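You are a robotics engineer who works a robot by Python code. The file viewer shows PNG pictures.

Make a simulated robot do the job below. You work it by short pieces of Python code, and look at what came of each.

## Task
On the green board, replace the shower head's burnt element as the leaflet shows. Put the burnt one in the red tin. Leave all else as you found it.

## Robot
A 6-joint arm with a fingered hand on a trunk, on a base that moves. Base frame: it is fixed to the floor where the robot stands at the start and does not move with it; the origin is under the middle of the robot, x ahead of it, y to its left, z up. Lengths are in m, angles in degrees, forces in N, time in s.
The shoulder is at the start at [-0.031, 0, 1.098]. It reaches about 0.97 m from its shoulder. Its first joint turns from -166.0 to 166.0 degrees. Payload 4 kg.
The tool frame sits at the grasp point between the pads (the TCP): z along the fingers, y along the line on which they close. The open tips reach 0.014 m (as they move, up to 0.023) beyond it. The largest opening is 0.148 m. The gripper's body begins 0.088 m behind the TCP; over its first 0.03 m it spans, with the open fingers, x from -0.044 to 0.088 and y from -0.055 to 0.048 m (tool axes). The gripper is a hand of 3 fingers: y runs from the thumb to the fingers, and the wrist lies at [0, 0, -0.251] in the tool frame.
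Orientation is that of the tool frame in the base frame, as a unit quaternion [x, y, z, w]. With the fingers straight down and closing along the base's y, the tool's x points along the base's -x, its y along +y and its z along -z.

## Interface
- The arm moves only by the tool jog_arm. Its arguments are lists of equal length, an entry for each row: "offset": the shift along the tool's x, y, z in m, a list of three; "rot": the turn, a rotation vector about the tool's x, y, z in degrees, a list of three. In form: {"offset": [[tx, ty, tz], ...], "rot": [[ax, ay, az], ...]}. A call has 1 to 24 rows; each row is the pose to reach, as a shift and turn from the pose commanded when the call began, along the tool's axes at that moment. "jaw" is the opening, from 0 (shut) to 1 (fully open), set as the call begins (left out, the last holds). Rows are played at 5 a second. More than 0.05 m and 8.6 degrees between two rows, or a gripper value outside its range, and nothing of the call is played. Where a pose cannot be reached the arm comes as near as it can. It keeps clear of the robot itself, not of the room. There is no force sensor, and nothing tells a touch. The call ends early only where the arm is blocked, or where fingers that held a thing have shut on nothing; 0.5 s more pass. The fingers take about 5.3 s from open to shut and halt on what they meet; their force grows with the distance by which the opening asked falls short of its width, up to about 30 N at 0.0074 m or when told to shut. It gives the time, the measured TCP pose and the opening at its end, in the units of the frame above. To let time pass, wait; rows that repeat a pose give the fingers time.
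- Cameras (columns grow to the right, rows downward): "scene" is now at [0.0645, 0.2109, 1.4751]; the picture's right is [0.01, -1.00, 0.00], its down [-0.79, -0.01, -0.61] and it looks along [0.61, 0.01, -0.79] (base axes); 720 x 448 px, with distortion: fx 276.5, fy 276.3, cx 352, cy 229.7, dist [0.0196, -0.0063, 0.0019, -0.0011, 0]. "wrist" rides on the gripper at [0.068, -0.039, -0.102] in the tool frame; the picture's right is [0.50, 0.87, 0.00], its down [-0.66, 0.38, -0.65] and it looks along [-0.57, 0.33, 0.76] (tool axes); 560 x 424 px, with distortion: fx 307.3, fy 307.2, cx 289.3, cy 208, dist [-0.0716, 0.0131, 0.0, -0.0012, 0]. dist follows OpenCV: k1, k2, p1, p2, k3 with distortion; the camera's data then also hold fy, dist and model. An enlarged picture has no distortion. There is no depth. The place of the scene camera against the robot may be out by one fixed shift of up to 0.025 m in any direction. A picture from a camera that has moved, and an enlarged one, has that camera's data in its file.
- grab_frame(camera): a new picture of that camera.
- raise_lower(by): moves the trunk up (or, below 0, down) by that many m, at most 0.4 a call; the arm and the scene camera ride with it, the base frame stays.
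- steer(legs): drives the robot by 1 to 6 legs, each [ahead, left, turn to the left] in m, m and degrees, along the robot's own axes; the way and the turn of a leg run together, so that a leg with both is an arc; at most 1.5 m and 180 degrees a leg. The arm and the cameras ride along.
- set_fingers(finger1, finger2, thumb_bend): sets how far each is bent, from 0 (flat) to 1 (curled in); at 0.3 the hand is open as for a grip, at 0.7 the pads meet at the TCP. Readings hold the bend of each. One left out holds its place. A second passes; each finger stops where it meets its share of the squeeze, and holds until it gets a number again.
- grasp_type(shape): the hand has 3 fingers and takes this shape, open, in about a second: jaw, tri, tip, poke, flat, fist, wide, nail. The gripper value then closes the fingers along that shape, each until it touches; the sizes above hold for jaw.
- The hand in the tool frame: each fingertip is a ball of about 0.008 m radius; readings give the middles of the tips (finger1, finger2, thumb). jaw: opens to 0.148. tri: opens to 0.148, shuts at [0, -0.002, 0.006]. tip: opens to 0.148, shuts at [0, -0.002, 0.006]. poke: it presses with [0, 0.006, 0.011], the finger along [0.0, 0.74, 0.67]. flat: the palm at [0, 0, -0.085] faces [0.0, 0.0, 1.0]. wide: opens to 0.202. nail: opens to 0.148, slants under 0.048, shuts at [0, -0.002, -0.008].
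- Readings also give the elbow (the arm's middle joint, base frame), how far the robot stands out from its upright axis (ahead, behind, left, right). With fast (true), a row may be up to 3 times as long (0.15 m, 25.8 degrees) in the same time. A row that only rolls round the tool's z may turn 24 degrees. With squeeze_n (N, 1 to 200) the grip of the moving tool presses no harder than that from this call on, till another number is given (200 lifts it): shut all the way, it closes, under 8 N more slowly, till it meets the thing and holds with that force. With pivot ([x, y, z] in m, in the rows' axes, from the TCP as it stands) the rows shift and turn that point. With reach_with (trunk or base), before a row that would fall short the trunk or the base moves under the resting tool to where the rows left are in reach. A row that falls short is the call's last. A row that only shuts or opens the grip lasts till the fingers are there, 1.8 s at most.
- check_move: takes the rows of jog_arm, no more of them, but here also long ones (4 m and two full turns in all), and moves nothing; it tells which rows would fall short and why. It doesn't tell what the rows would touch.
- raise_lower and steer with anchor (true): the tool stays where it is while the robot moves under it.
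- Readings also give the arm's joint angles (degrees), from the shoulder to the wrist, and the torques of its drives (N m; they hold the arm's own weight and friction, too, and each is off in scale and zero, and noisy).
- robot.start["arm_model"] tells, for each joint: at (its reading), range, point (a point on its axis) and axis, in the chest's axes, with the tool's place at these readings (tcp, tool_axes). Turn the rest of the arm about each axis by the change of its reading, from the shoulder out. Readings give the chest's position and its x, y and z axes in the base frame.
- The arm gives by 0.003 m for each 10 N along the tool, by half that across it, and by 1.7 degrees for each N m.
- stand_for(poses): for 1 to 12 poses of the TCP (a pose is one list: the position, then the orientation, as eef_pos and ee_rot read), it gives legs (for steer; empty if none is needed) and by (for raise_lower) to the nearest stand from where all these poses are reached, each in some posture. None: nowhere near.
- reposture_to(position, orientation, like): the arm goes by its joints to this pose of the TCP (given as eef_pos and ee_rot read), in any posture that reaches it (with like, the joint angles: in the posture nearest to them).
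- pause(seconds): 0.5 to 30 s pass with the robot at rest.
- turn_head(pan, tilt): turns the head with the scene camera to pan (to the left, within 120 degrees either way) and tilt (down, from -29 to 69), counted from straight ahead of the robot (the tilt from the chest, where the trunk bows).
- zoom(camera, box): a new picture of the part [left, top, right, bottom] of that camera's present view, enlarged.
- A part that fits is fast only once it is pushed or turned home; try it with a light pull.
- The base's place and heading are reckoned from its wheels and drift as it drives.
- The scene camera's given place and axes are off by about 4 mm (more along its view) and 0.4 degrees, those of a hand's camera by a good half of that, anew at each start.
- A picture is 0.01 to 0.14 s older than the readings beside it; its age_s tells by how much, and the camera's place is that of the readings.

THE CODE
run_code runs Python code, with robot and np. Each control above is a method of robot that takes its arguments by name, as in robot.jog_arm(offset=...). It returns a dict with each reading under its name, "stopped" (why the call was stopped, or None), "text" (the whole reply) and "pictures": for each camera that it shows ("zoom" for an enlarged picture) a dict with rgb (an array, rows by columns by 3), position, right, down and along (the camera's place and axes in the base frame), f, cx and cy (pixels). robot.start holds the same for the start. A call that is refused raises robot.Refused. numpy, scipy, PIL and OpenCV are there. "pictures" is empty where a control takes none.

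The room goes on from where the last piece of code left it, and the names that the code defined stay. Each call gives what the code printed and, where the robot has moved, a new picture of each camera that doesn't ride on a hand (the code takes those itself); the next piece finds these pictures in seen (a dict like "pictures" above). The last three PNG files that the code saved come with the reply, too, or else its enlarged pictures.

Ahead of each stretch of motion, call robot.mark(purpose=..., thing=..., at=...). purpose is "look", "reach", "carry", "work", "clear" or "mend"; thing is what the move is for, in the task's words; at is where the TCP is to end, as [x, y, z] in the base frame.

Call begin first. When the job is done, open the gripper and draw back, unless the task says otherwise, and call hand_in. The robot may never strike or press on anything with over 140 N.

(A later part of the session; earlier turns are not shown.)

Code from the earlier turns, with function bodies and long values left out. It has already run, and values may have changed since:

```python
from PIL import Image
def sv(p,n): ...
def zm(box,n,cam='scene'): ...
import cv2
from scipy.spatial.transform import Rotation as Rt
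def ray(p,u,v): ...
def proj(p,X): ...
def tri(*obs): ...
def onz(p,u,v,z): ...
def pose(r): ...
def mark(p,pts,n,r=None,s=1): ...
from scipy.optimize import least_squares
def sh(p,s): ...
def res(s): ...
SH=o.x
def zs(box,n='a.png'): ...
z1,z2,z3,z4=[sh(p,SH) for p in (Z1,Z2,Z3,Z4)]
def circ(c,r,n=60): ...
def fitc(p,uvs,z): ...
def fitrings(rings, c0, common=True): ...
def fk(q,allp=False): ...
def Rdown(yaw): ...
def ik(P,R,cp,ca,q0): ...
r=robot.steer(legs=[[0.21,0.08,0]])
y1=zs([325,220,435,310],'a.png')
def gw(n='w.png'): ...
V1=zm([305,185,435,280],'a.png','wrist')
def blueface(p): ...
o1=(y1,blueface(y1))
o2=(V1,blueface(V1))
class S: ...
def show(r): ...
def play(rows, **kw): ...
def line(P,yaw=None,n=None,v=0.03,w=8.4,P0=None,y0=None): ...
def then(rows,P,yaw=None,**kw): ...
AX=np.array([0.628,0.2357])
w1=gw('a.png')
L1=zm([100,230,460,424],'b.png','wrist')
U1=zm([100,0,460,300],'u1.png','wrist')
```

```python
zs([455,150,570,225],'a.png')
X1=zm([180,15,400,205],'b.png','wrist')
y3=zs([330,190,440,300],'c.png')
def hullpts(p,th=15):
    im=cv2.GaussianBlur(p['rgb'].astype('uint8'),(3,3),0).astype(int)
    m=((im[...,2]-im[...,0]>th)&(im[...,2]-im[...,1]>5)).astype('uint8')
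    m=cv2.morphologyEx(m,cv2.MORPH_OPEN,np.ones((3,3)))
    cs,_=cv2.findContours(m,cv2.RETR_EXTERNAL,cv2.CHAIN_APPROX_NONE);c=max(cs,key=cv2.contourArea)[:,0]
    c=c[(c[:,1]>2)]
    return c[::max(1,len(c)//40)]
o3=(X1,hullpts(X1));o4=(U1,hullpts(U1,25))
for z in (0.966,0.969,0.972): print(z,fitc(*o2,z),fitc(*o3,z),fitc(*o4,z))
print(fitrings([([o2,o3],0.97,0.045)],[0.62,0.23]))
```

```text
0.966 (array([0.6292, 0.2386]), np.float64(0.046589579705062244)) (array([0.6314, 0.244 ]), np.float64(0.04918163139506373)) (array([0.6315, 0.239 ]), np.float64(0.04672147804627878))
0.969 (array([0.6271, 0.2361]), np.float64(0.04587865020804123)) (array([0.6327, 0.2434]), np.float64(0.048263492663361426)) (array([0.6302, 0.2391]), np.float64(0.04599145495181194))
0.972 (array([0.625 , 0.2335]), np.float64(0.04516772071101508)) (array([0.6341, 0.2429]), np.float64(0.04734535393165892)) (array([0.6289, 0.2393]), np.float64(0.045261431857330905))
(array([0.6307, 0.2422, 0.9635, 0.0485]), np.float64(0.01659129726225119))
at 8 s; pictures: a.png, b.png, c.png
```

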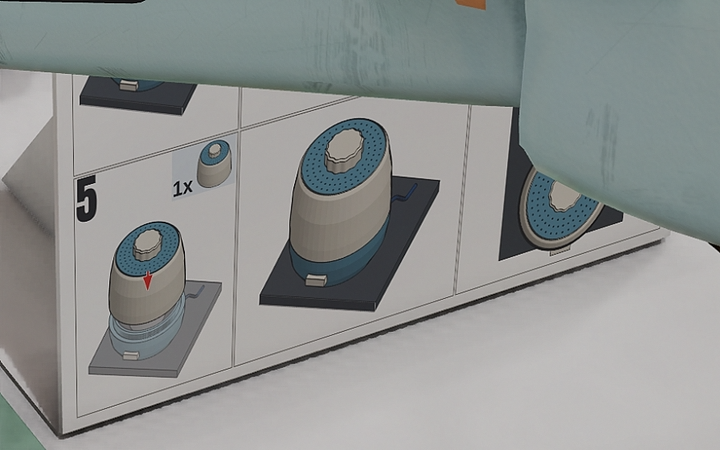

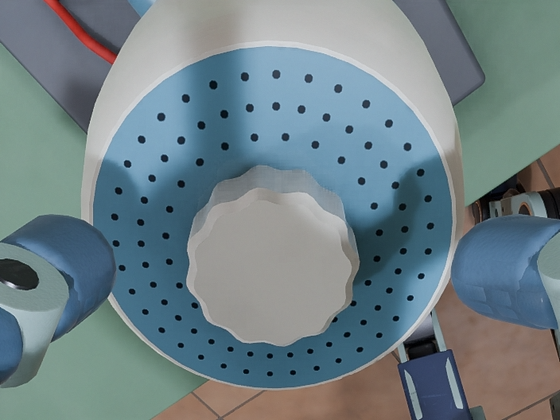

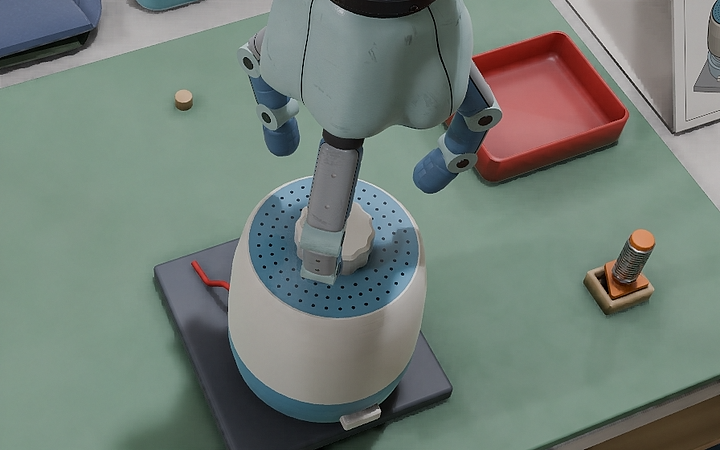

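```python
def robustc(p,pts,z,tol=0.0008):
    pts=np.array(pts);X=np.array([onz(p,*uv,z) for uv in pts])[:,:2];best=None;rng=np.random.default_rng(0)
    for _ in range(300):
        i=rng.choice(len(X),4,replace=False);A=np.c_[2*X[i],np.ones(4)];s=np.linalg.lstsq(A,(X[i]**2).sum(1),rcond=None)[0]
        rr=np.sqrt(abs(s[2]+s[0]**2+s[1]**2));k=abs(np.linalg.norm(X-s[:2],axis=1)-rr)<tol
        if best is None or k.sum()>best.sum(): best=k
    return pts[best]
o3=(X1,robustc(*o3,0.969));o4=(U1,robustc(*o4,0.969));print(len(o3[1]),len(o4[1]))
for z in (0.966,0.969,0.972): print(z,fitc(*o2,z),fitc(*o4,z),fitc(*o3,z))
def wc(p,e=None):
    e=WE if e is None else e
    C=np.array([p['right'],p['down'],p['along']]).T;q=dict(p)
    q['position']=np.array(p['position'])+C@e[:3];C=C@Rt.from_rotvec(e[3:]).as_matrix()
    q['right'],q['down'],q['along']=C.T;return q
def res(x):
    r=[]
    for p,uvs in (o2,o3,o4):
        q=wc(p,x[4:]);r+=[(np.linalg.norm(onz(q,*uv,x[2])[:2]-x[:2])-x[3])/0.0007/np.sqrt(len(uvs)/4) for uv in uvs]
    return np.r_[r,x[4:7]/0.0025,x[7:]/np.radians(0.25),(x[3]-0.0455)/0.0003]
o=least_squares(res,np.r_[AX,0.969,0.0455,np.zeros(6)]);print(o.x,o.cost);WE=o.x[4:]
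```

```text
32 44
0.966 (array([0.6292, 0.2386]), np.float64(0.046589579705062244)) (array([0.6315, 0.239 ]), np.float64(0.04672147804627878)) (array([0.6308, 0.2378]), np.float64(0.04649163947720353))
0.969 (array([0.6271, 0.2361]), np.float64(0.04587865020804123)) (array([0.6302, 0.2391]), np.float64(0.04599145495181194)) (array([0.6322, 0.2374]), np.float64(0.04562371839175625))
0.972 (array([0.625 , 0.2335]), np.float64(0.04516772071101508)) (array([0.6289, 0.2393]), np.float64(0.045261431857330905)) (array([0.6335, 0.2369]), np.float64(0.04475579730630696))
[ 0.6306  0.2379  0.9679  0.046  -0.0002  0.0004  0.0002 -0.0041 -0.0018  0.0007] 5.671544139268291
at 8 s; pictures: none, as the robot has not moved
```

```python
AX=np.array([0.6305,0.2378])
robot.mark(purpose='reach',thing='shower head cover',at=[*AX,0.9835])
play(line([AX[0]-0.0007,AX[1]-0.0005,0.9835],-230,n=4),jaw=0.41)
X2=zm([140,40,440,300],'a.png','wrist')
r=play(line(S.P,n=1),jaw=0.0)
X3=zm([140,40,440,300],'b.png','wrist');y4=zs([330,205,440,305],'c.png')
```

```text
t 9.6 P [0.6298 0.2379 0.9828] dP mm [ 0.   0.6 -0.7] yaw -230.0 err [0.15 0.06 0.2 ] open 0.0605 stopped None
  q [-20.5, 15.3, 0.0, 106.2, -3.9, 50.2, 162.6] tq [-0.18, -13.07, 0.54, -7.93, -0.08, 0.06, -0.02] tips [[0.0331, 0.0197, 0.006], [-0.0329, 0.0191, 0.0064], [0.0003, -0.0386, 0.0061]]
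t 11.1 P [0.6301 0.2393 0.9819] dP mm [ 0.3  2.  -1.6] yaw -230.0 err [0.15 0.06 0.2 ] open 0.0368 stopped None
  q [-20.4, 15.4, 0.0, 106.1, -3.9, 50.2, 162.5] tq [-1.12, -13.51, 0.38, -6.84, -0.15, 0.35, -0.01] tips [[0.0216, 0.0133, 0.0044], [-0.0217, 0.0127, 0.0055], [-0.0003, -0.0255, 0.0055]]
at 11 s; pictures: scene, a.png, b.png, c.png
```

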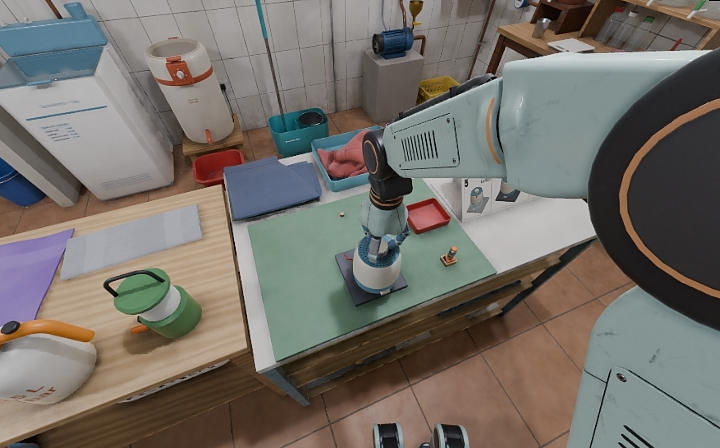

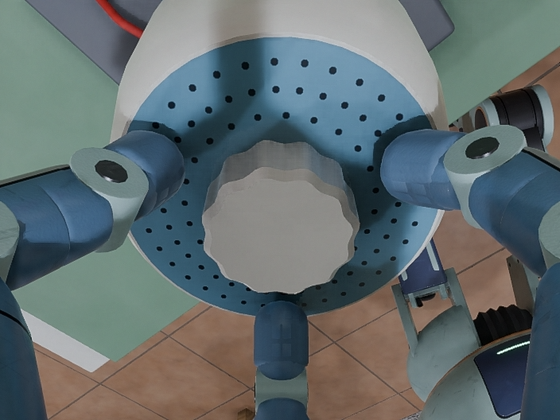

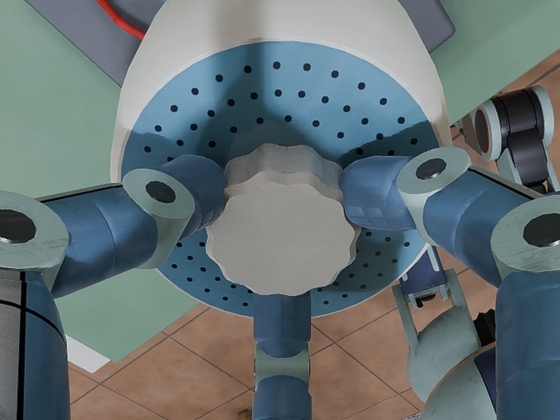

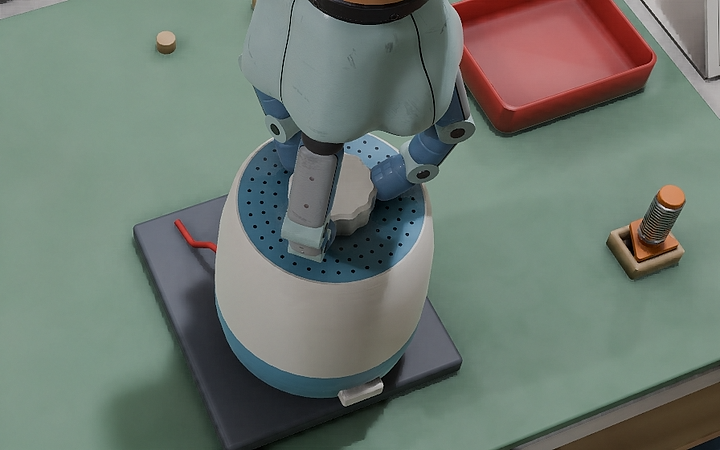

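```python
AX=np.array([0.630,0.2388])
robot.mark(purpose='work',thing='shower head cover',at=[*AX,0.9835])
r=play(line([*AX,0.9838],-158,n=6))
X4=zm([140,40,440,300],'b.png','wrist');y5=zs([330,205,440,305],'c.png')
```

```text
t 13.1 P [0.63   0.2393 0.9823] dP mm [ 0.   0.5 -1.5] yaw -158.0 err [ 0.11  0.02 -0.21] open 0.037 stopped None
  q [-20.5, 15.5, 0.0, 105.9, -3.9, 50.5, 91.0] tq [-0.94, -13.66, 0.2, -8.68, 0.02, -0.06, 0.0] tips [[0.0222, 0.0114, 0.005], [-0.0209, 0.0134, 0.005], [-0.0003, -0.0255, 0.0055]]
at 13 s; pictures: scene, b.png, c.png
```

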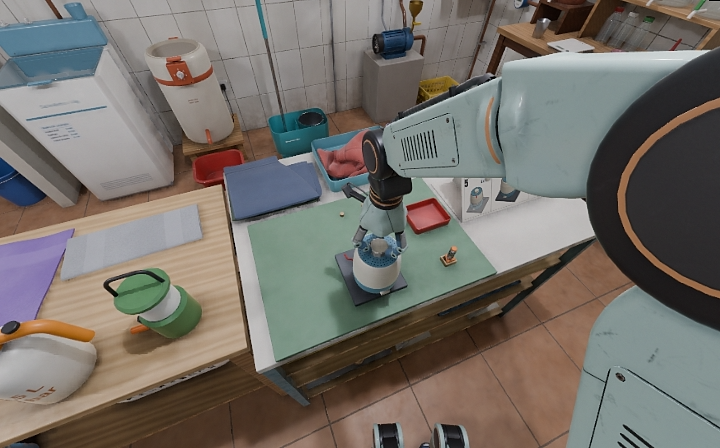

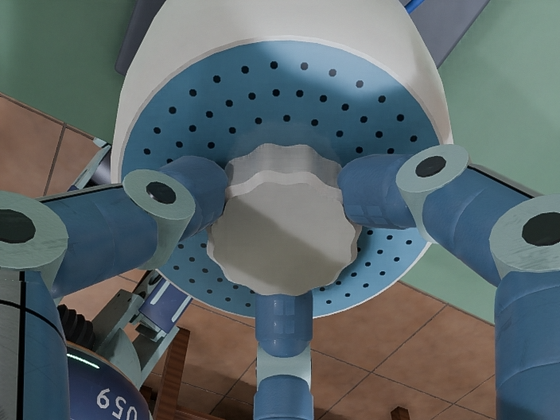

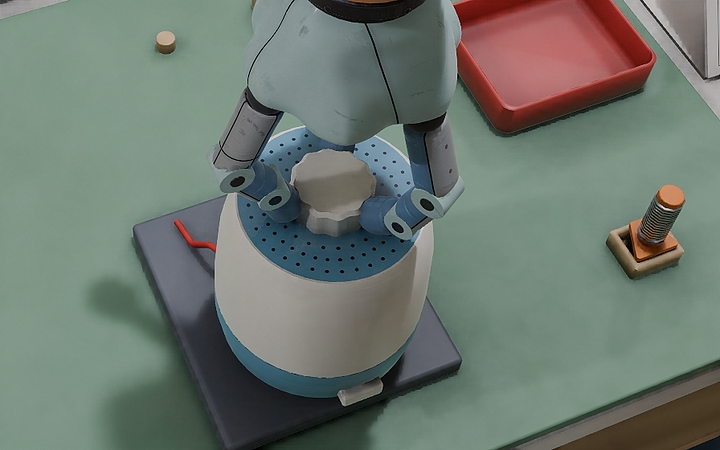

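```python
robot.mark(purpose='work',thing='shower head cover',at=[*AX,0.9865])
r=play(line([*AX,0.9865],100,n=13))
X5=zm([140,40,440,300],'b.png','wrist');y6=zs([330,205,440,305],'c.png');zs([350,270,405,300],'a.png')
```

```text
t 16.2 P [0.6309 0.2386 0.9859] dP mm [ 0.9 -0.2 -0.6] yaw 100.0 err [ 0.01 -0.16  0.3 ] open 0.0371 stopped None
  q [-20.5, 15.1, 0.0, 106.1, -3.9, 50.5, -167.4] tq [-1.12, -14.64, 0.58, -8.58, 0.16, 0.3, -0.01] tips [[0.0222, 0.0114, 0.005], [-0.0212, 0.012, 0.0057], [-0.0003, -0.0255, 0.0055]]
at 16 s; pictures: scene, b.png, c.png, a.png
```

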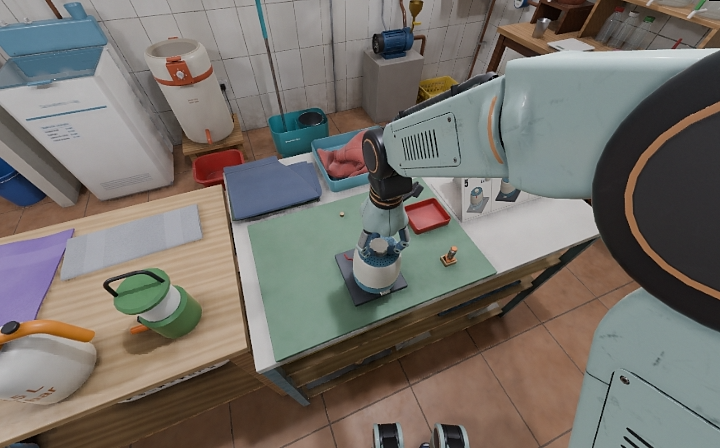

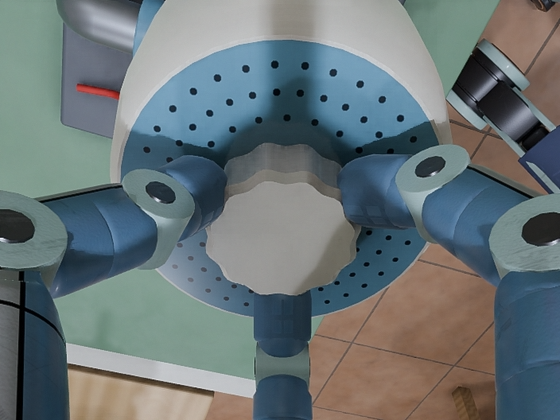

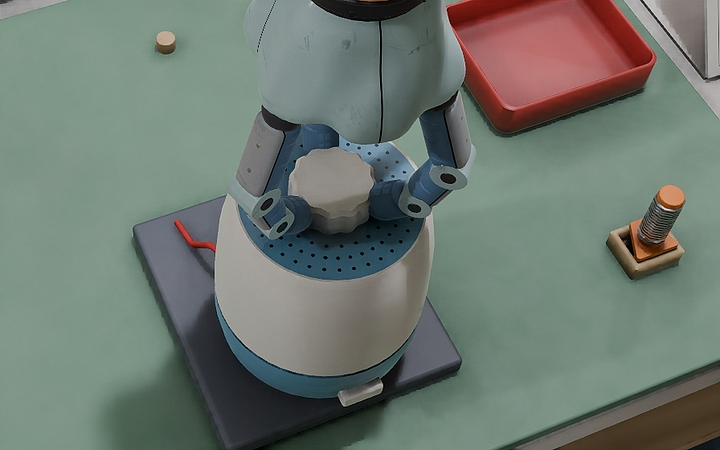

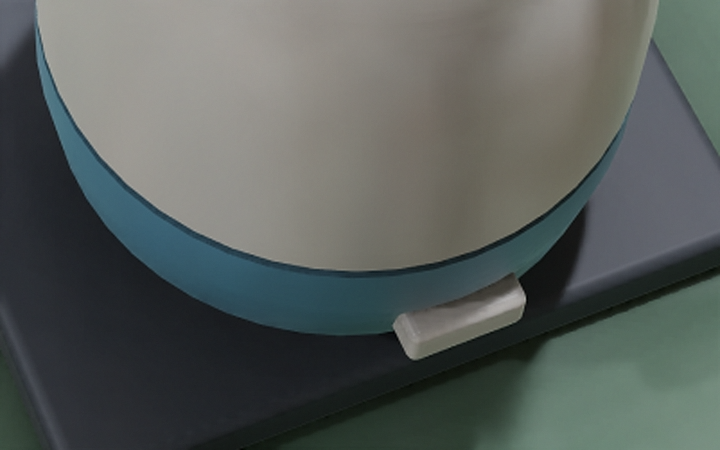

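```python
def seamrow(n='a.png'):
    p=zs([350,270,405,300],n);im=p['rgb'].astype(float)[:,330:370].mean(1)
    d=im[:,0];g=np.diff(d)[150:330];i=np.argmin(g);wv=-g[i-2:i+3].clip(None,0)
    v=150+.5+(np.arange(i-2,i+3)*wv).sum()/wv.sum()
    o,dd=ray(p,350,v);a=dd[:2]@dd[:2];b=2*(o[:2]-[0.6291,0.2357])@dd[:2];c=((o[:2]-[0.6291,0.2357])**2).sum()-0.0571**2
    t=(-b-np.sqrt(b*b-4*a*c))/2/a
    return round(v,2),round(o[2]+t*dd[2],4)
print(seamrow())
r=play(line([*AX,0.990],n=1))
print(seamrow())
```

```text
(np.float64(270.35), np.float64(0.8942))
t 16.5 P [0.6309 0.2386 0.9863] dP mm [ 0.9 -0.2 -3.7] yaw 100.0 err [ 0.01 -0.16  0.14] open 0.037 stopped None
  q [-20.5, 15.1, 0.0, 106.0, -3.9, 50.7, -167.3] tq [-1.32, -17.99, 0.62, -11.78, 0.02, 0.04, 0.02] tips [[0.0222, 0.0114, 0.005], [-0.0212, 0.012, 0.0057], [-0.0003, -0.0255, 0.0055]]
(np.float64(270.42), np.float64(0.8943))
at 17 s; pictures: scene, a.png
```

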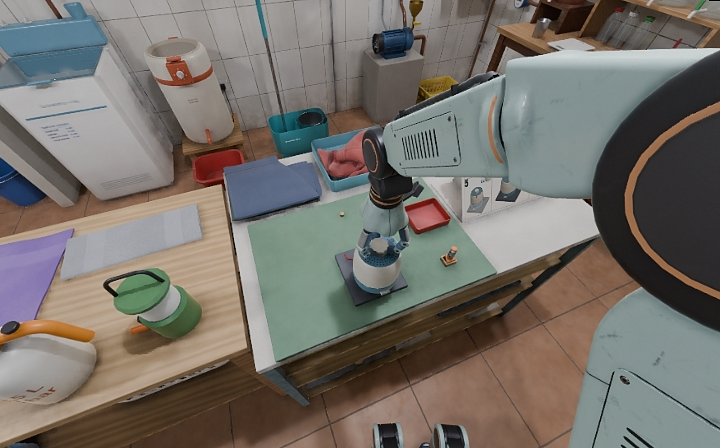

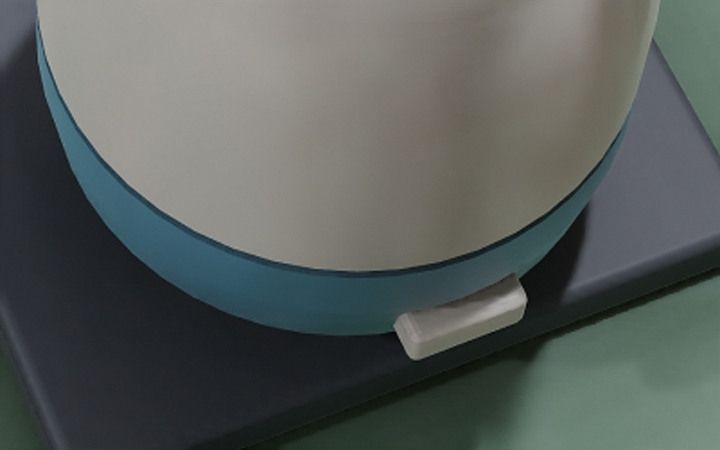

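```python
robot.mark(purpose='work',thing='shower head cover',at=[*AX,0.991])
r=play(line([*AX,0.9872],n=1)*3,jaw=0.41)
r=play(line([*AX,0.9872],-230,n=14))
r=play(line(S.P,n=1),jaw=0.0)
r=play(line([*AX,0.9912],-50,n=9));print(seamrow())
X5=zm([140,40,440,300],'b.png','wrist')
```

```text
t 18.1 P [0.6305 0.2392 0.9873] dP mm [0.5 0.4 0.1] yaw 100.0 err [ 0.18 -0.15  0.14] open 0.0614 stopped None
  q [-20.5, 15.0, 0.0, 105.9, -3.9, 50.7, -167.2] tq [-0.66, -12.22, 0.24, -7.25, -0.07, -0.11, 0.01] tips [[0.0333, 0.0194, 0.0056], [-0.0326, 0.0195, 0.0069], [0.0007, -0.0385, 0.0058]]
t 21.3 P [0.6302 0.2391 0.987 ] dP mm [ 0.2  0.3 -0.2] yaw -230.0 err [ 0.06 -0.15 -0.16] open 0.0614 stopped None
  q [-20.6, 15.0, 0.0, 106.0, -4.1, 50.7, 163.2] tq [-0.9, -12.73, 0.49, -7.46, -0.16, 0.03, 0.01] tips [[0.0333, 0.0194, 0.0056], [-0.0326, 0.0195, 0.0069], [0.0007, -0.0385, 0.0058]]
t 23.1 P [0.6293 0.2389 0.9866] dP mm [-0.7  0.1 -0.6] yaw -230.0 err [-0.05 -0.1   0.05] open 0.0381 stopped None
  q [-20.6, 15.0, 0.0, 106.0, -4.1, 50.6, 163.0] tq [-0.96, -13.09, 0.68, -7.63, -0.05, 0.06, 0.04] tips [[0.0222, 0.0129, 0.0045], [-0.0202, 0.0113, 0.0051], [-0.0001, -0.0258, 0.0051]]
t 25.4 P [0.6304 0.2376 0.989 ] dP mm [ 0.4 -1.2 -2.2] yaw -50.0 err [ 0.21 -0.35  0.1 ] open 0.0378 stopped None
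  q [-20.5, 14.7, 0.0, 106.2, -3.8, 50.4, -17.4] tq [-1.36, -15.6, 0.37, -9.09, 0.23, 0.64, -0.06] tips [[0.0208, 0.0134, 0.0044], [-0.0212, 0.013, 0.0052], [0.0, -0.0255, 0.004]]
(np.float64(267.28), np.float64(0.8954))
at 25 s; pictures: scene, a.png, b.png
```

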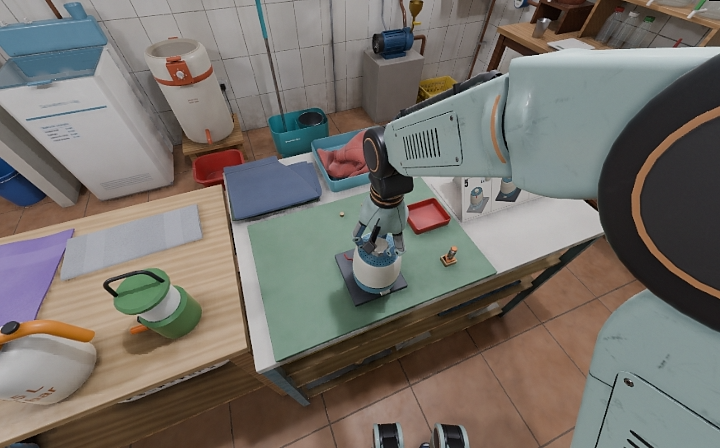

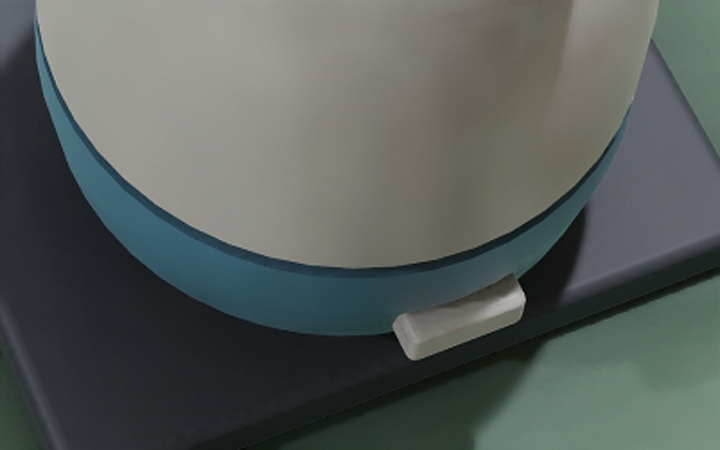

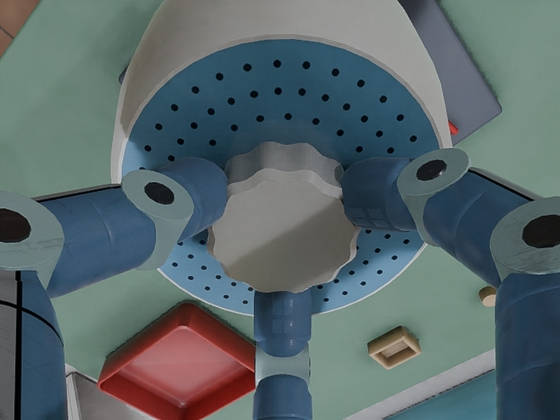

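```python
robot.mark(purpose='work',thing='shower head cover',at=[*AX,0.993])
r=play(line([*AX,0.9932],100,n=7));print(seamrow())
X5=zm([140,40,440,300],'b.png','wrist')
```

```text
t 27.1 P [0.631  0.2384 0.9893] dP mm [ 1.  -0.4 -3.9] yaw 100.0 err [ 0.09 -0.07  0.07] open 0.0378 stopped None
  q [-20.5, 14.8, 0.0, 105.7, -3.9, 51.2, -167.2] tq [0.07, -17.17, 0.44, -11.45, -0.43, -0.13, 0.02] tips [[0.0224, 0.0136, 0.0052], [-0.0212, 0.013, 0.0052], [0.0, -0.0255, 0.004]]
(np.float64(262.98), np.float64(0.8966))
at 27 s; pictures: scene, a.png, b.png
```

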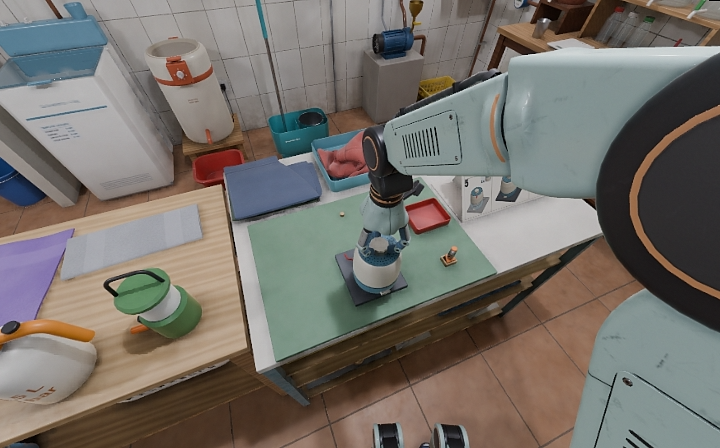

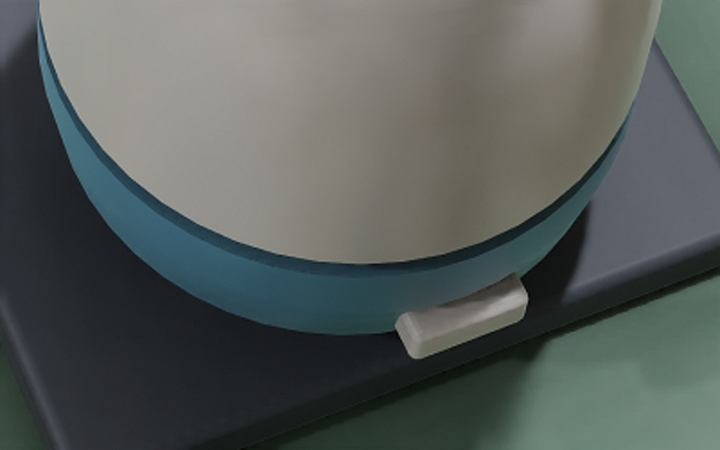

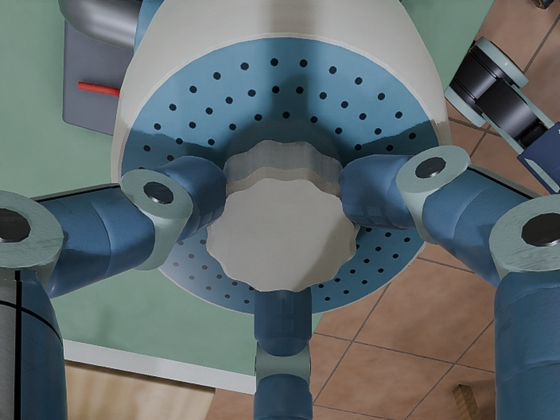

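```python
robot.mark(purpose='work',thing='shower head cover',at=[*AX,0.992])
r=play(line([*AX,0.9885],n=1)*3,jaw=0.41)
r=play(line([*AX,0.9882],-230,n=14))
r=play(line(S.P,n=1),jaw=0.0);print(seamrow())
r=play(line([*AX,0.9925],-110,n=6));print(seamrow())
X5=zm([140,40,440,300],'b.png','wrist')
```

```text
t 28.1 P [0.6316 0.2374 0.9878] dP mm [ 1.6 -1.4 -0.7] yaw 100.0 err [ 0.18 -0.15 -0.18] open 0.0631 stopped None
  q [-20.6, 14.9, 0.0, 105.8, -3.9, 50.8, -166.9] tq [-0.38, -12.62, 0.1, -6.84, -0.05, -0.17, -0.01] tips [[0.0329, 0.0187, 0.0057], [-0.0347, 0.0188, 0.0062], [-0.0005, -0.0384, 0.0045]]
t 31.4 P [0.6311 0.2369 0.988 ] dP mm [ 1.1 -1.9 -0.2] yaw -230.0 err [ 0.42 -0.19 -0.31] open 0.0612 stopped None
  q [-20.5, 14.8, 0.0, 106.0, -3.8, 50.6, 163.0] tq [-1.35, -12.57, 0.38, -7.2, -0.05, -0.15, -0.04] tips [[0.0338, 0.0192, 0.0062], [-0.0347, 0.0188, 0.0062], [-0.0001, -0.0392, 0.0054]]
t 33.7 P [0.6312 0.2369 0.9874] dP mm [ 1.2 -1.9 -0.8] yaw -230.0 err [ 0.11 -0.3   0.05] open 0.0378 stopped None
  q [-20.5, 14.8, 0.0, 106.0, -3.9, 50.6, 162.8] tq [-0.46, -13.43, 1.09, -8.7, -0.02, 0.0, 0.0] tips [[0.0215, 0.0129, 0.0051], [-0.021, 0.0122, 0.005], [-0.0004, -0.0259, 0.0056]]
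(np.float64(262.64), np.float64(0.8965))
t 35.4 P [0.63   0.2384 0.9934] dP mm [ 0.  -0.4  0.9] yaw -110.0 err [ 0.04 -0.25 -0.04] open 0.0378 stopped None
  q [-20.7, 14.5, 0.0, 105.7, -4.0, 51.4, 43.1] tq [-1.13, -13.45, 0.61, -7.45, 0.03, 0.05, 0.04] tips [[0.0217, 0.0117, 0.0053], [-0.0212, 0.0126, 0.005], [-0.0001, -0.0248, 0.0047]]
(np.float64(252.72), np.float64(0.9003))
at 35 s; pictures: scene, a.png, b.png
```

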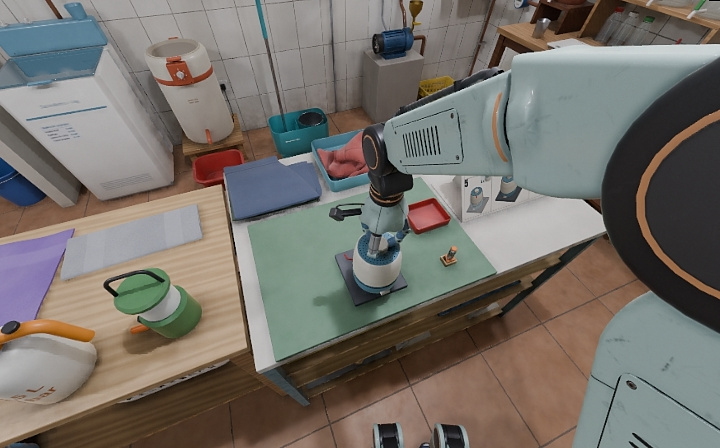

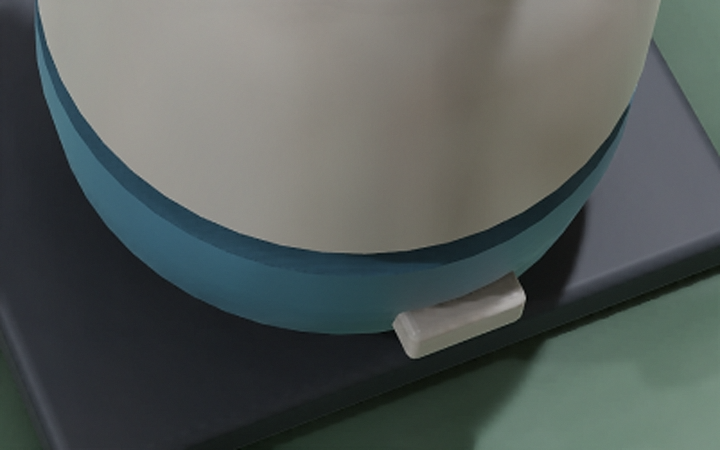

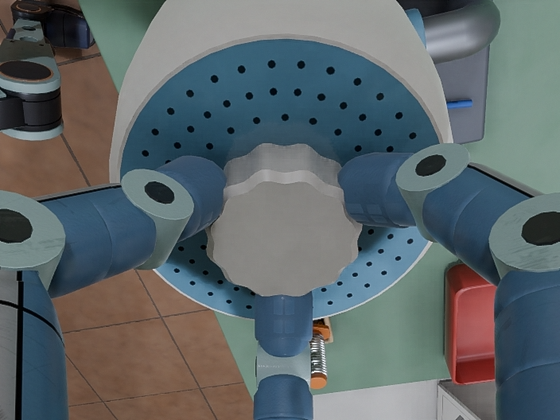

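```python
CP=np.array([0.665,0.470])
robot.mark(purpose='carry',thing='shower head cover',at=[*CP,0.912])
rows=line([*AX,1.01],n=2);rows=then(rows,[*AX,1.095],n=4)
r=play(rows)
y7=zs([320,190,440,310],'a.png');X6=zm([140,40,440,300],'b.png','wrist')
```

```text
t 37.7 P [0.6308 0.2382 1.0943] dP mm [ 0.8 -0.6 -0.7] yaw -110.0 err [ 0.04 -0.25 -0.04] open 0.0379 stopped None
  q [-21.3, 8.0, 0.0, 96.9, -3.5, 66.6, 42.7] tq [-0.85, -11.6, 0.56, -8.61, -0.03, -0.06, -0.06] tips [[0.0217, 0.0117, 0.0053], [-0.0214, 0.0122, 0.0051], [-0.0001, -0.0248, 0.0047]]
at 38 s; pictures: scene, a.png, b.png
```

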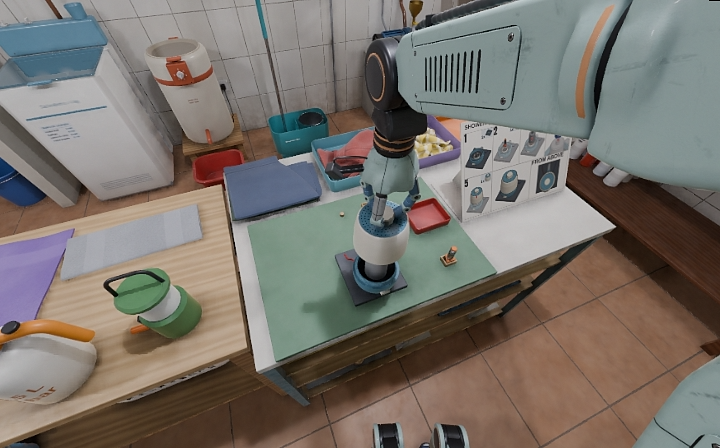

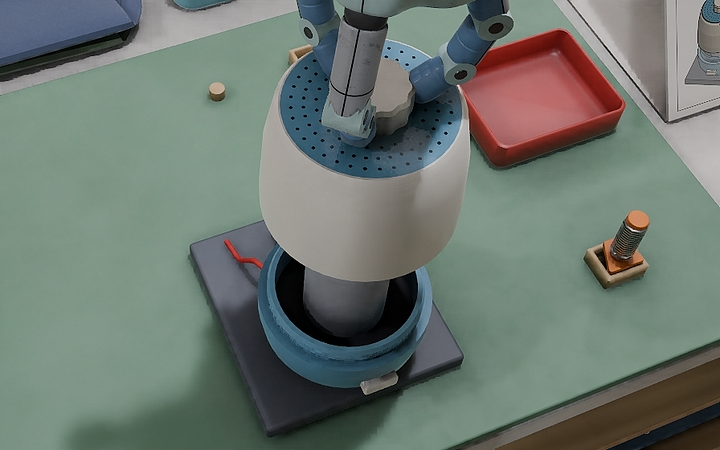

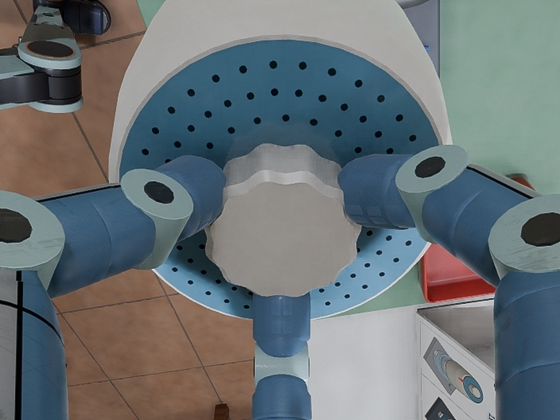

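```python
zs([515,125,580,170],'a.png');zs([460,120,530,175],'b.png')
def spline(pts,yaw=None,n=None,v=0.035,ease=True):
    from scipy.interpolate import PchipInterpolator
    pts=np.array([S.P]+[np.array(p,float) for p in pts]);d=np.r_[0,np.cumsum(np.linalg.norm(np.diff(pts,axis=0),axis=1))]
    f=PchipInterpolator(d,pts);yaw=S.yaw if yaw is None else yaw
    if n is None: n=int(max(2,np.ceil(d[-1]/v),np.ceil(abs(yaw-S.yaw)/8.4)))
    t=np.arange(1,n+1)/n;s=t-0.25*np.sin(2*np.pi*t)/2/np.pi if ease else t
    return [(f(a*d[-1]),S.yaw+(yaw-S.yaw)*b) for a,b in zip(s,t)]
r=play(spline([[0.645,0.35,1.095],[0.663,0.455,1.02],[*CP,0.925]]))
y8=zs([330,215,430,305],'c.png')
```

```text
t 40.1 P [0.6649 0.4682 0.925 ] dP mm [-0.1 -1.8  0. ] yaw -110.0 err [-0.03 -0.16 -0.2 ] open 0.0381 stopped None
  q [-39.9, 41.2, 0.0, 72.8, -6.7, 59.2, 63.2] tq [-1.8, -18.87, 0.41, -7.96, -0.04, -0.1, -0.09] tips [[0.0217, 0.0117, 0.0053], [-0.0214, 0.0122, 0.0051], [-0.0001, -0.0248, 0.0047]]
at 40 s; pictures: scene, a.png, b.png, c.png
```

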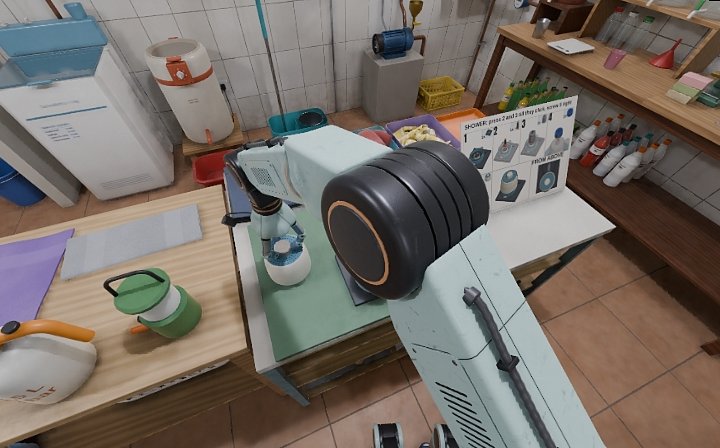

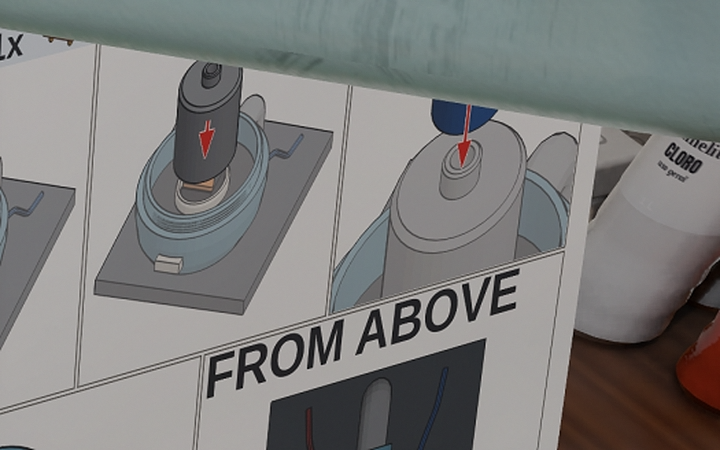

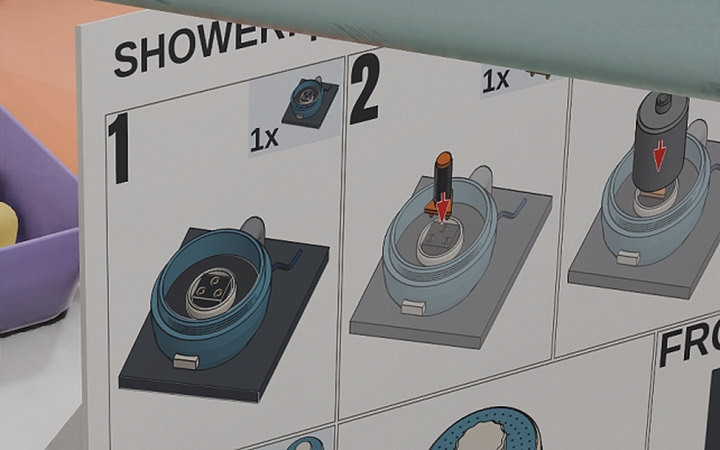

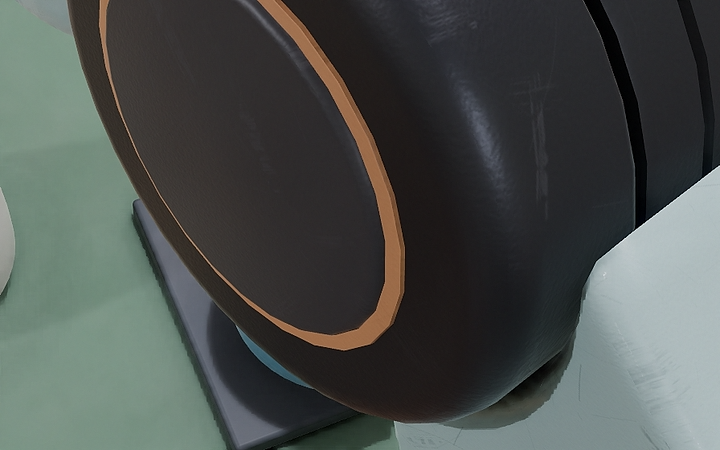

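```python
zs([515,105,585,165],'a.png')
r=play(line([*CP,0.9105],n=3))
w=gw('b.png');zs([250,225,330,295],'c.png')
```

```text
t 41.0 P [0.6655 0.471  0.91  ] dP mm [ 0.5  1.  -0.5] yaw -110.0 err [ 0.04 -0.25 -0.11] open 0.0381 stopped None
  q [-39.8, 42.3, 0.0, 73.2, -6.8, 57.6, 63.3] tq [-1.77, -18.96, 0.44, -8.04, -0.07, -0.12, 0.0] tips [[0.0217, 0.0117, 0.0053], [-0.0214, 0.0122, 0.0051], [-0.0001, -0.0248, 0.0047]]
at 41 s; pictures: scene, a.png, b.png, c.png
```

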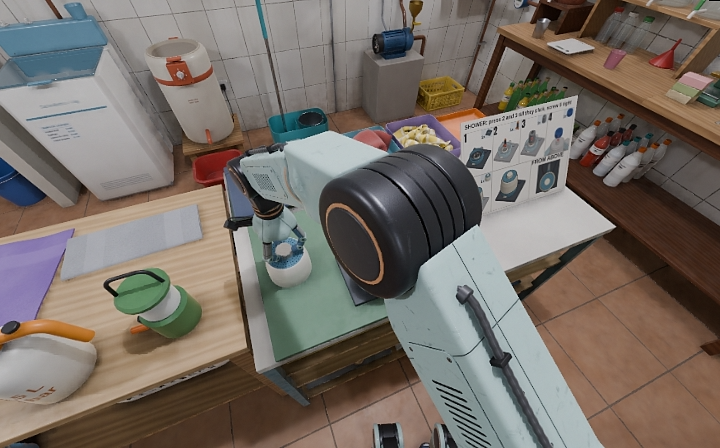

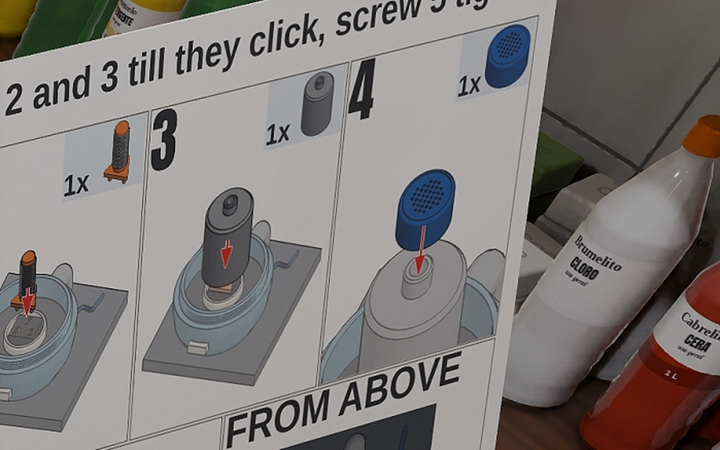

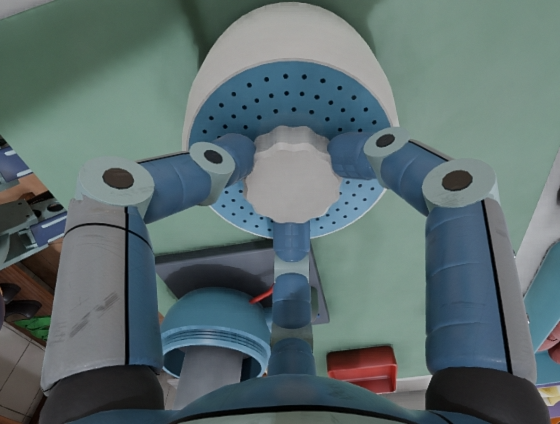

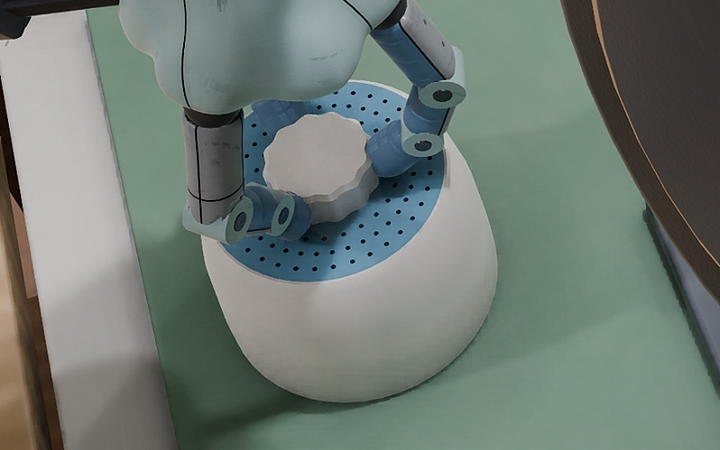

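```python
r=play(line([*CP,0.9085],n=1))
```

```text
t 41.6 P [0.6654 0.4699 0.9099] dP mm [ 0.4 -0.1  1.4] yaw -110.0 err [ 0.04 -0.25 -0.11] open 0.0381 stopped None
  q [-39.8, 42.3, 0.0, 73.4, -6.8, 57.4, 63.3] tq [-2.64, -18.65, 0.36, -7.76, 0.03, -0.11, 0.05] tips [[0.0217, 0.0117, 0.0053], [-0.0214, 0.0122, 0.0051], [-0.0001, -0.0248, 0.0047]]
at 42 s; pictures: scene
```

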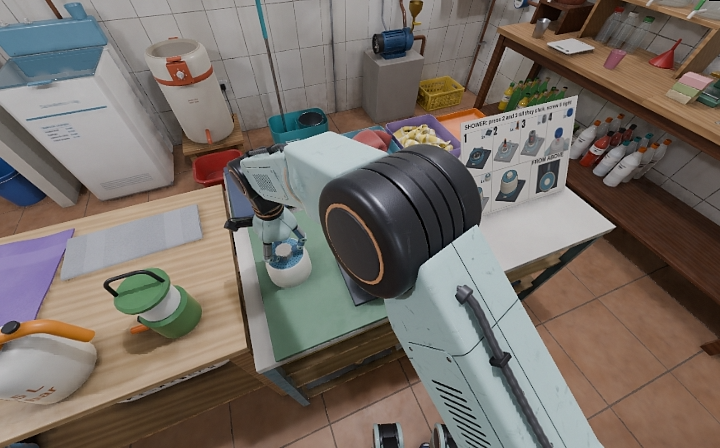

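```python
def shift(p,q,box):
    l,t,r_,b=box;g=lambda x:cv2.cvtColor(x['rgb'].astype('uint8'),cv2.COLOR_RGB2GRAY).astype('float32')[t:b,l:r_]
    M=np.eye(2,3,dtype='float32');_,M=cv2.findTransformECC(g(p),g(q),M,cv2.MOTION_TRANSLATION,(3,200,1e-6),None,5);return M[:,2].round(2)
k0=dict(rgb=np.array(Image.open('c.png').convert('RGB')))
k1=zs([250,225,330,295],'k.png')
print(shift(k0,k1,(230,290,510,420)))
r=play(line([*CP,0.907],n=1))
k2=zs([250,225,330,295],'k.png')
print(shift(k1,k2,(230,290,510,420)), 'per mm',proj(k2,[*CP,0.819])-proj(k2,[*CP,0.82]))
```

```text
[-0.97  0.97]
t 41.9 P [0.6653 0.4699 0.9094] dP mm [ 0.3 -0.1  2.4] yaw -110.0 err [ 0.04 -0.25 -0.11] open 0.0381 stopped None
  q [-39.7, 42.4, 0.0, 73.4, -6.8, 57.3, 63.3] tq [-1.74, -17.35, 0.62, -7.57, -0.02, -0.17, -0.05] tips [[0.0217, 0.0117, 0.0053], [-0.0214, 0.0122, 0.0051], [-0.0001, -0.0248, 0.0047]]
[-1.42  0.34] per mm [[0.4376 1.1831]]
at 42 s; pictures: scene, k.png
```

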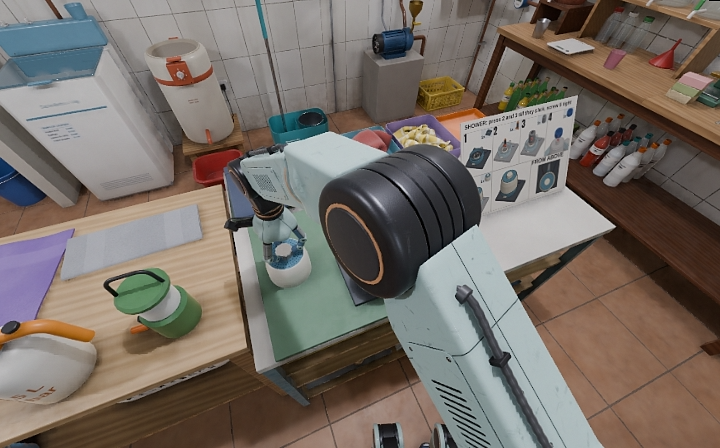

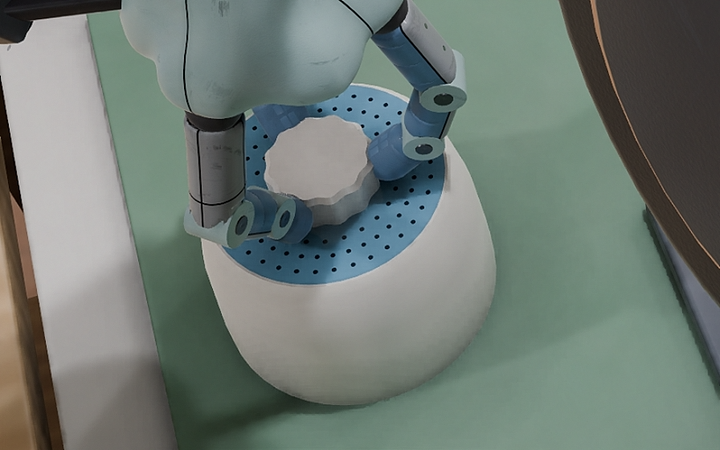

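```python
robot.mark(purpose='clear',thing='shower head cover',at=[*CP,0.95])
r=play(line([*CP,0.9085],n=1)*3,jaw=0.41)
robot.mark(purpose='reach',thing='blue sieve cap',at=[*AX,1.01])
r=play(spline([[*CP,0.945],[0.655,0.41,1.005],[0.637,0.29,1.025],[*AX,1.01]],-158))
y8=zs([335,215,425,300],'a.png');w=gw('b.png');X7=zm([190,20,390,220],'c.png','wrist')
```

```text
t 42.9 P [0.6654 0.4702 0.9096] dP mm [0.4 0.2 1.1] yaw -110.0 err [ 0.04 -0.25 -0.11] open 0.0626 stopped None
  q [-39.8, 42.4, 0.0, 73.3, -6.8, 57.4, 63.3] tq [-1.93, -17.93, 0.42, -7.79, -0.02, 0.03, 0.02] tips [[0.033, 0.019, 0.0064], [-0.0336, 0.0191, 0.0047], [-0.0001, -0.0392, 0.0046]]
t 45.0 P [0.6303 0.2391 1.0111] dP mm [0.3 0.3 1.1] yaw -158.0 err [ 0.52 -0.25 -0.1 ] open 0.0627 stopped None
  q [-20.5, 13.0, 0.0, 104.8, -3.4, 53.5, 90.5] tq [-1.5, -11.98, 0.43, -8.13, -0.15, 0.02, 0.01] tips [[0.0338, 0.0186, 0.0055], [-0.0336, 0.0191, 0.0047], [0.0005, -0.0374, 0.0046]]
at 45 s; pictures: scene, a.png, b.png, c.png
```

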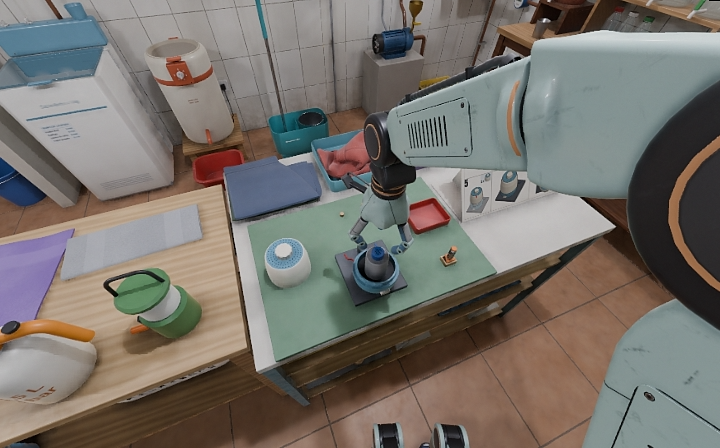

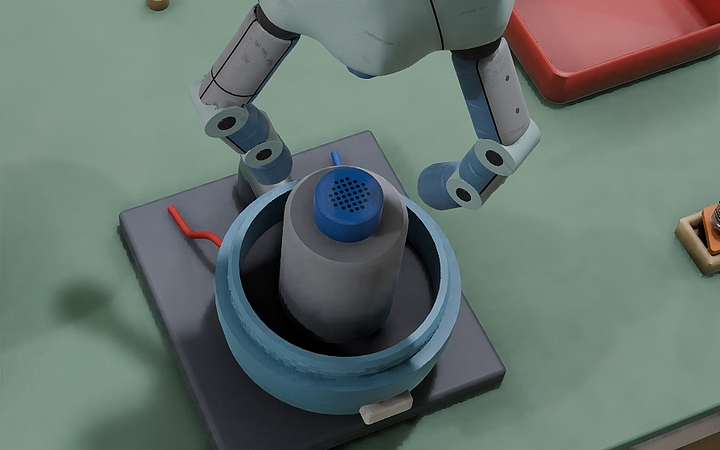

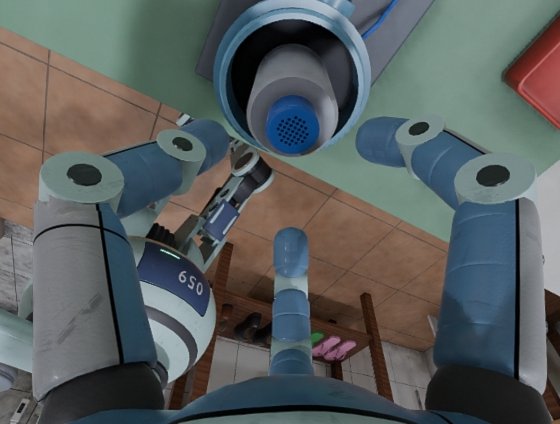

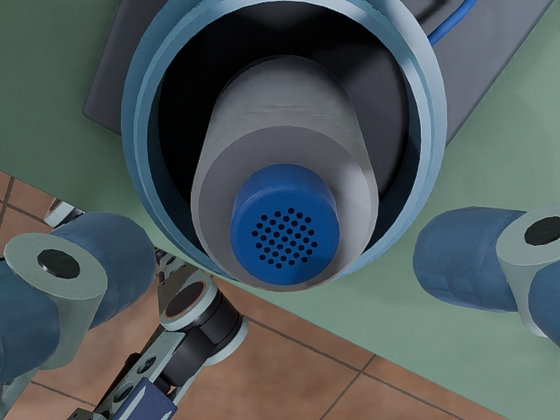

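```python
dS=np.array([0.6303,0.2383,0.968])-[0.6291,0.2357,0.969];SH0=SH.copy();SH=SH+dS
y8=sh(y8,dS)
X7c=wc(X7)
print(tri((y8,351,194),(X7c,285,239)))
def onaxis(p,u,v,ax=None):
    ax=AX if ax is None else np.array(ax);o,d=ray(p,u,v);t=(ax-o[:2])@d[:2]/(d[:2]@d[:2]);return o+t*d
print(onaxis(y8,351,194),onaxis(X7c,285,239))
cham=([(X7c,[(284,126),(200,205),(368,205),(284,285)]),(y8,[(290,210),(402,210),(346,262)])],0.93,0.025)
rim=([(X7c,[(159,100),(417,100),(220,17),(360,22)]),(y8,[(240,265),(440,270),(340,355),(268,328),(410,330)])],0.9,0.05)
siv=([(X7c,[(231,236),(339,236),(285,286),(285,186)])],0.948,0.014)
sivb=([(X7c,[(284,164),(250,176),(320,176)]),(y8,[(346,242),(322,232),(372,231)])],0.935,0.014)
print(fitrings([cham,rim,siv,sivb],AX))
y9=zs([330,195,385,225],'a.png');y10=zs([360,238,395,268],'b.png')
```

```text
(array([0.6316, 0.2375, 0.9571]), [0.0003, 0.0003])
[0.6298 0.2376 0.9601] [0.6315 0.2377 0.9568]
(array([0.6321, 0.2382, 0.9414, 0.0241, 0.8977, 0.0454, 0.9583, 0.0144, 0.9403, 0.0138]), np.float64(0.0011352815408963227))
at 45 s; pictures: a.png, b.png
```

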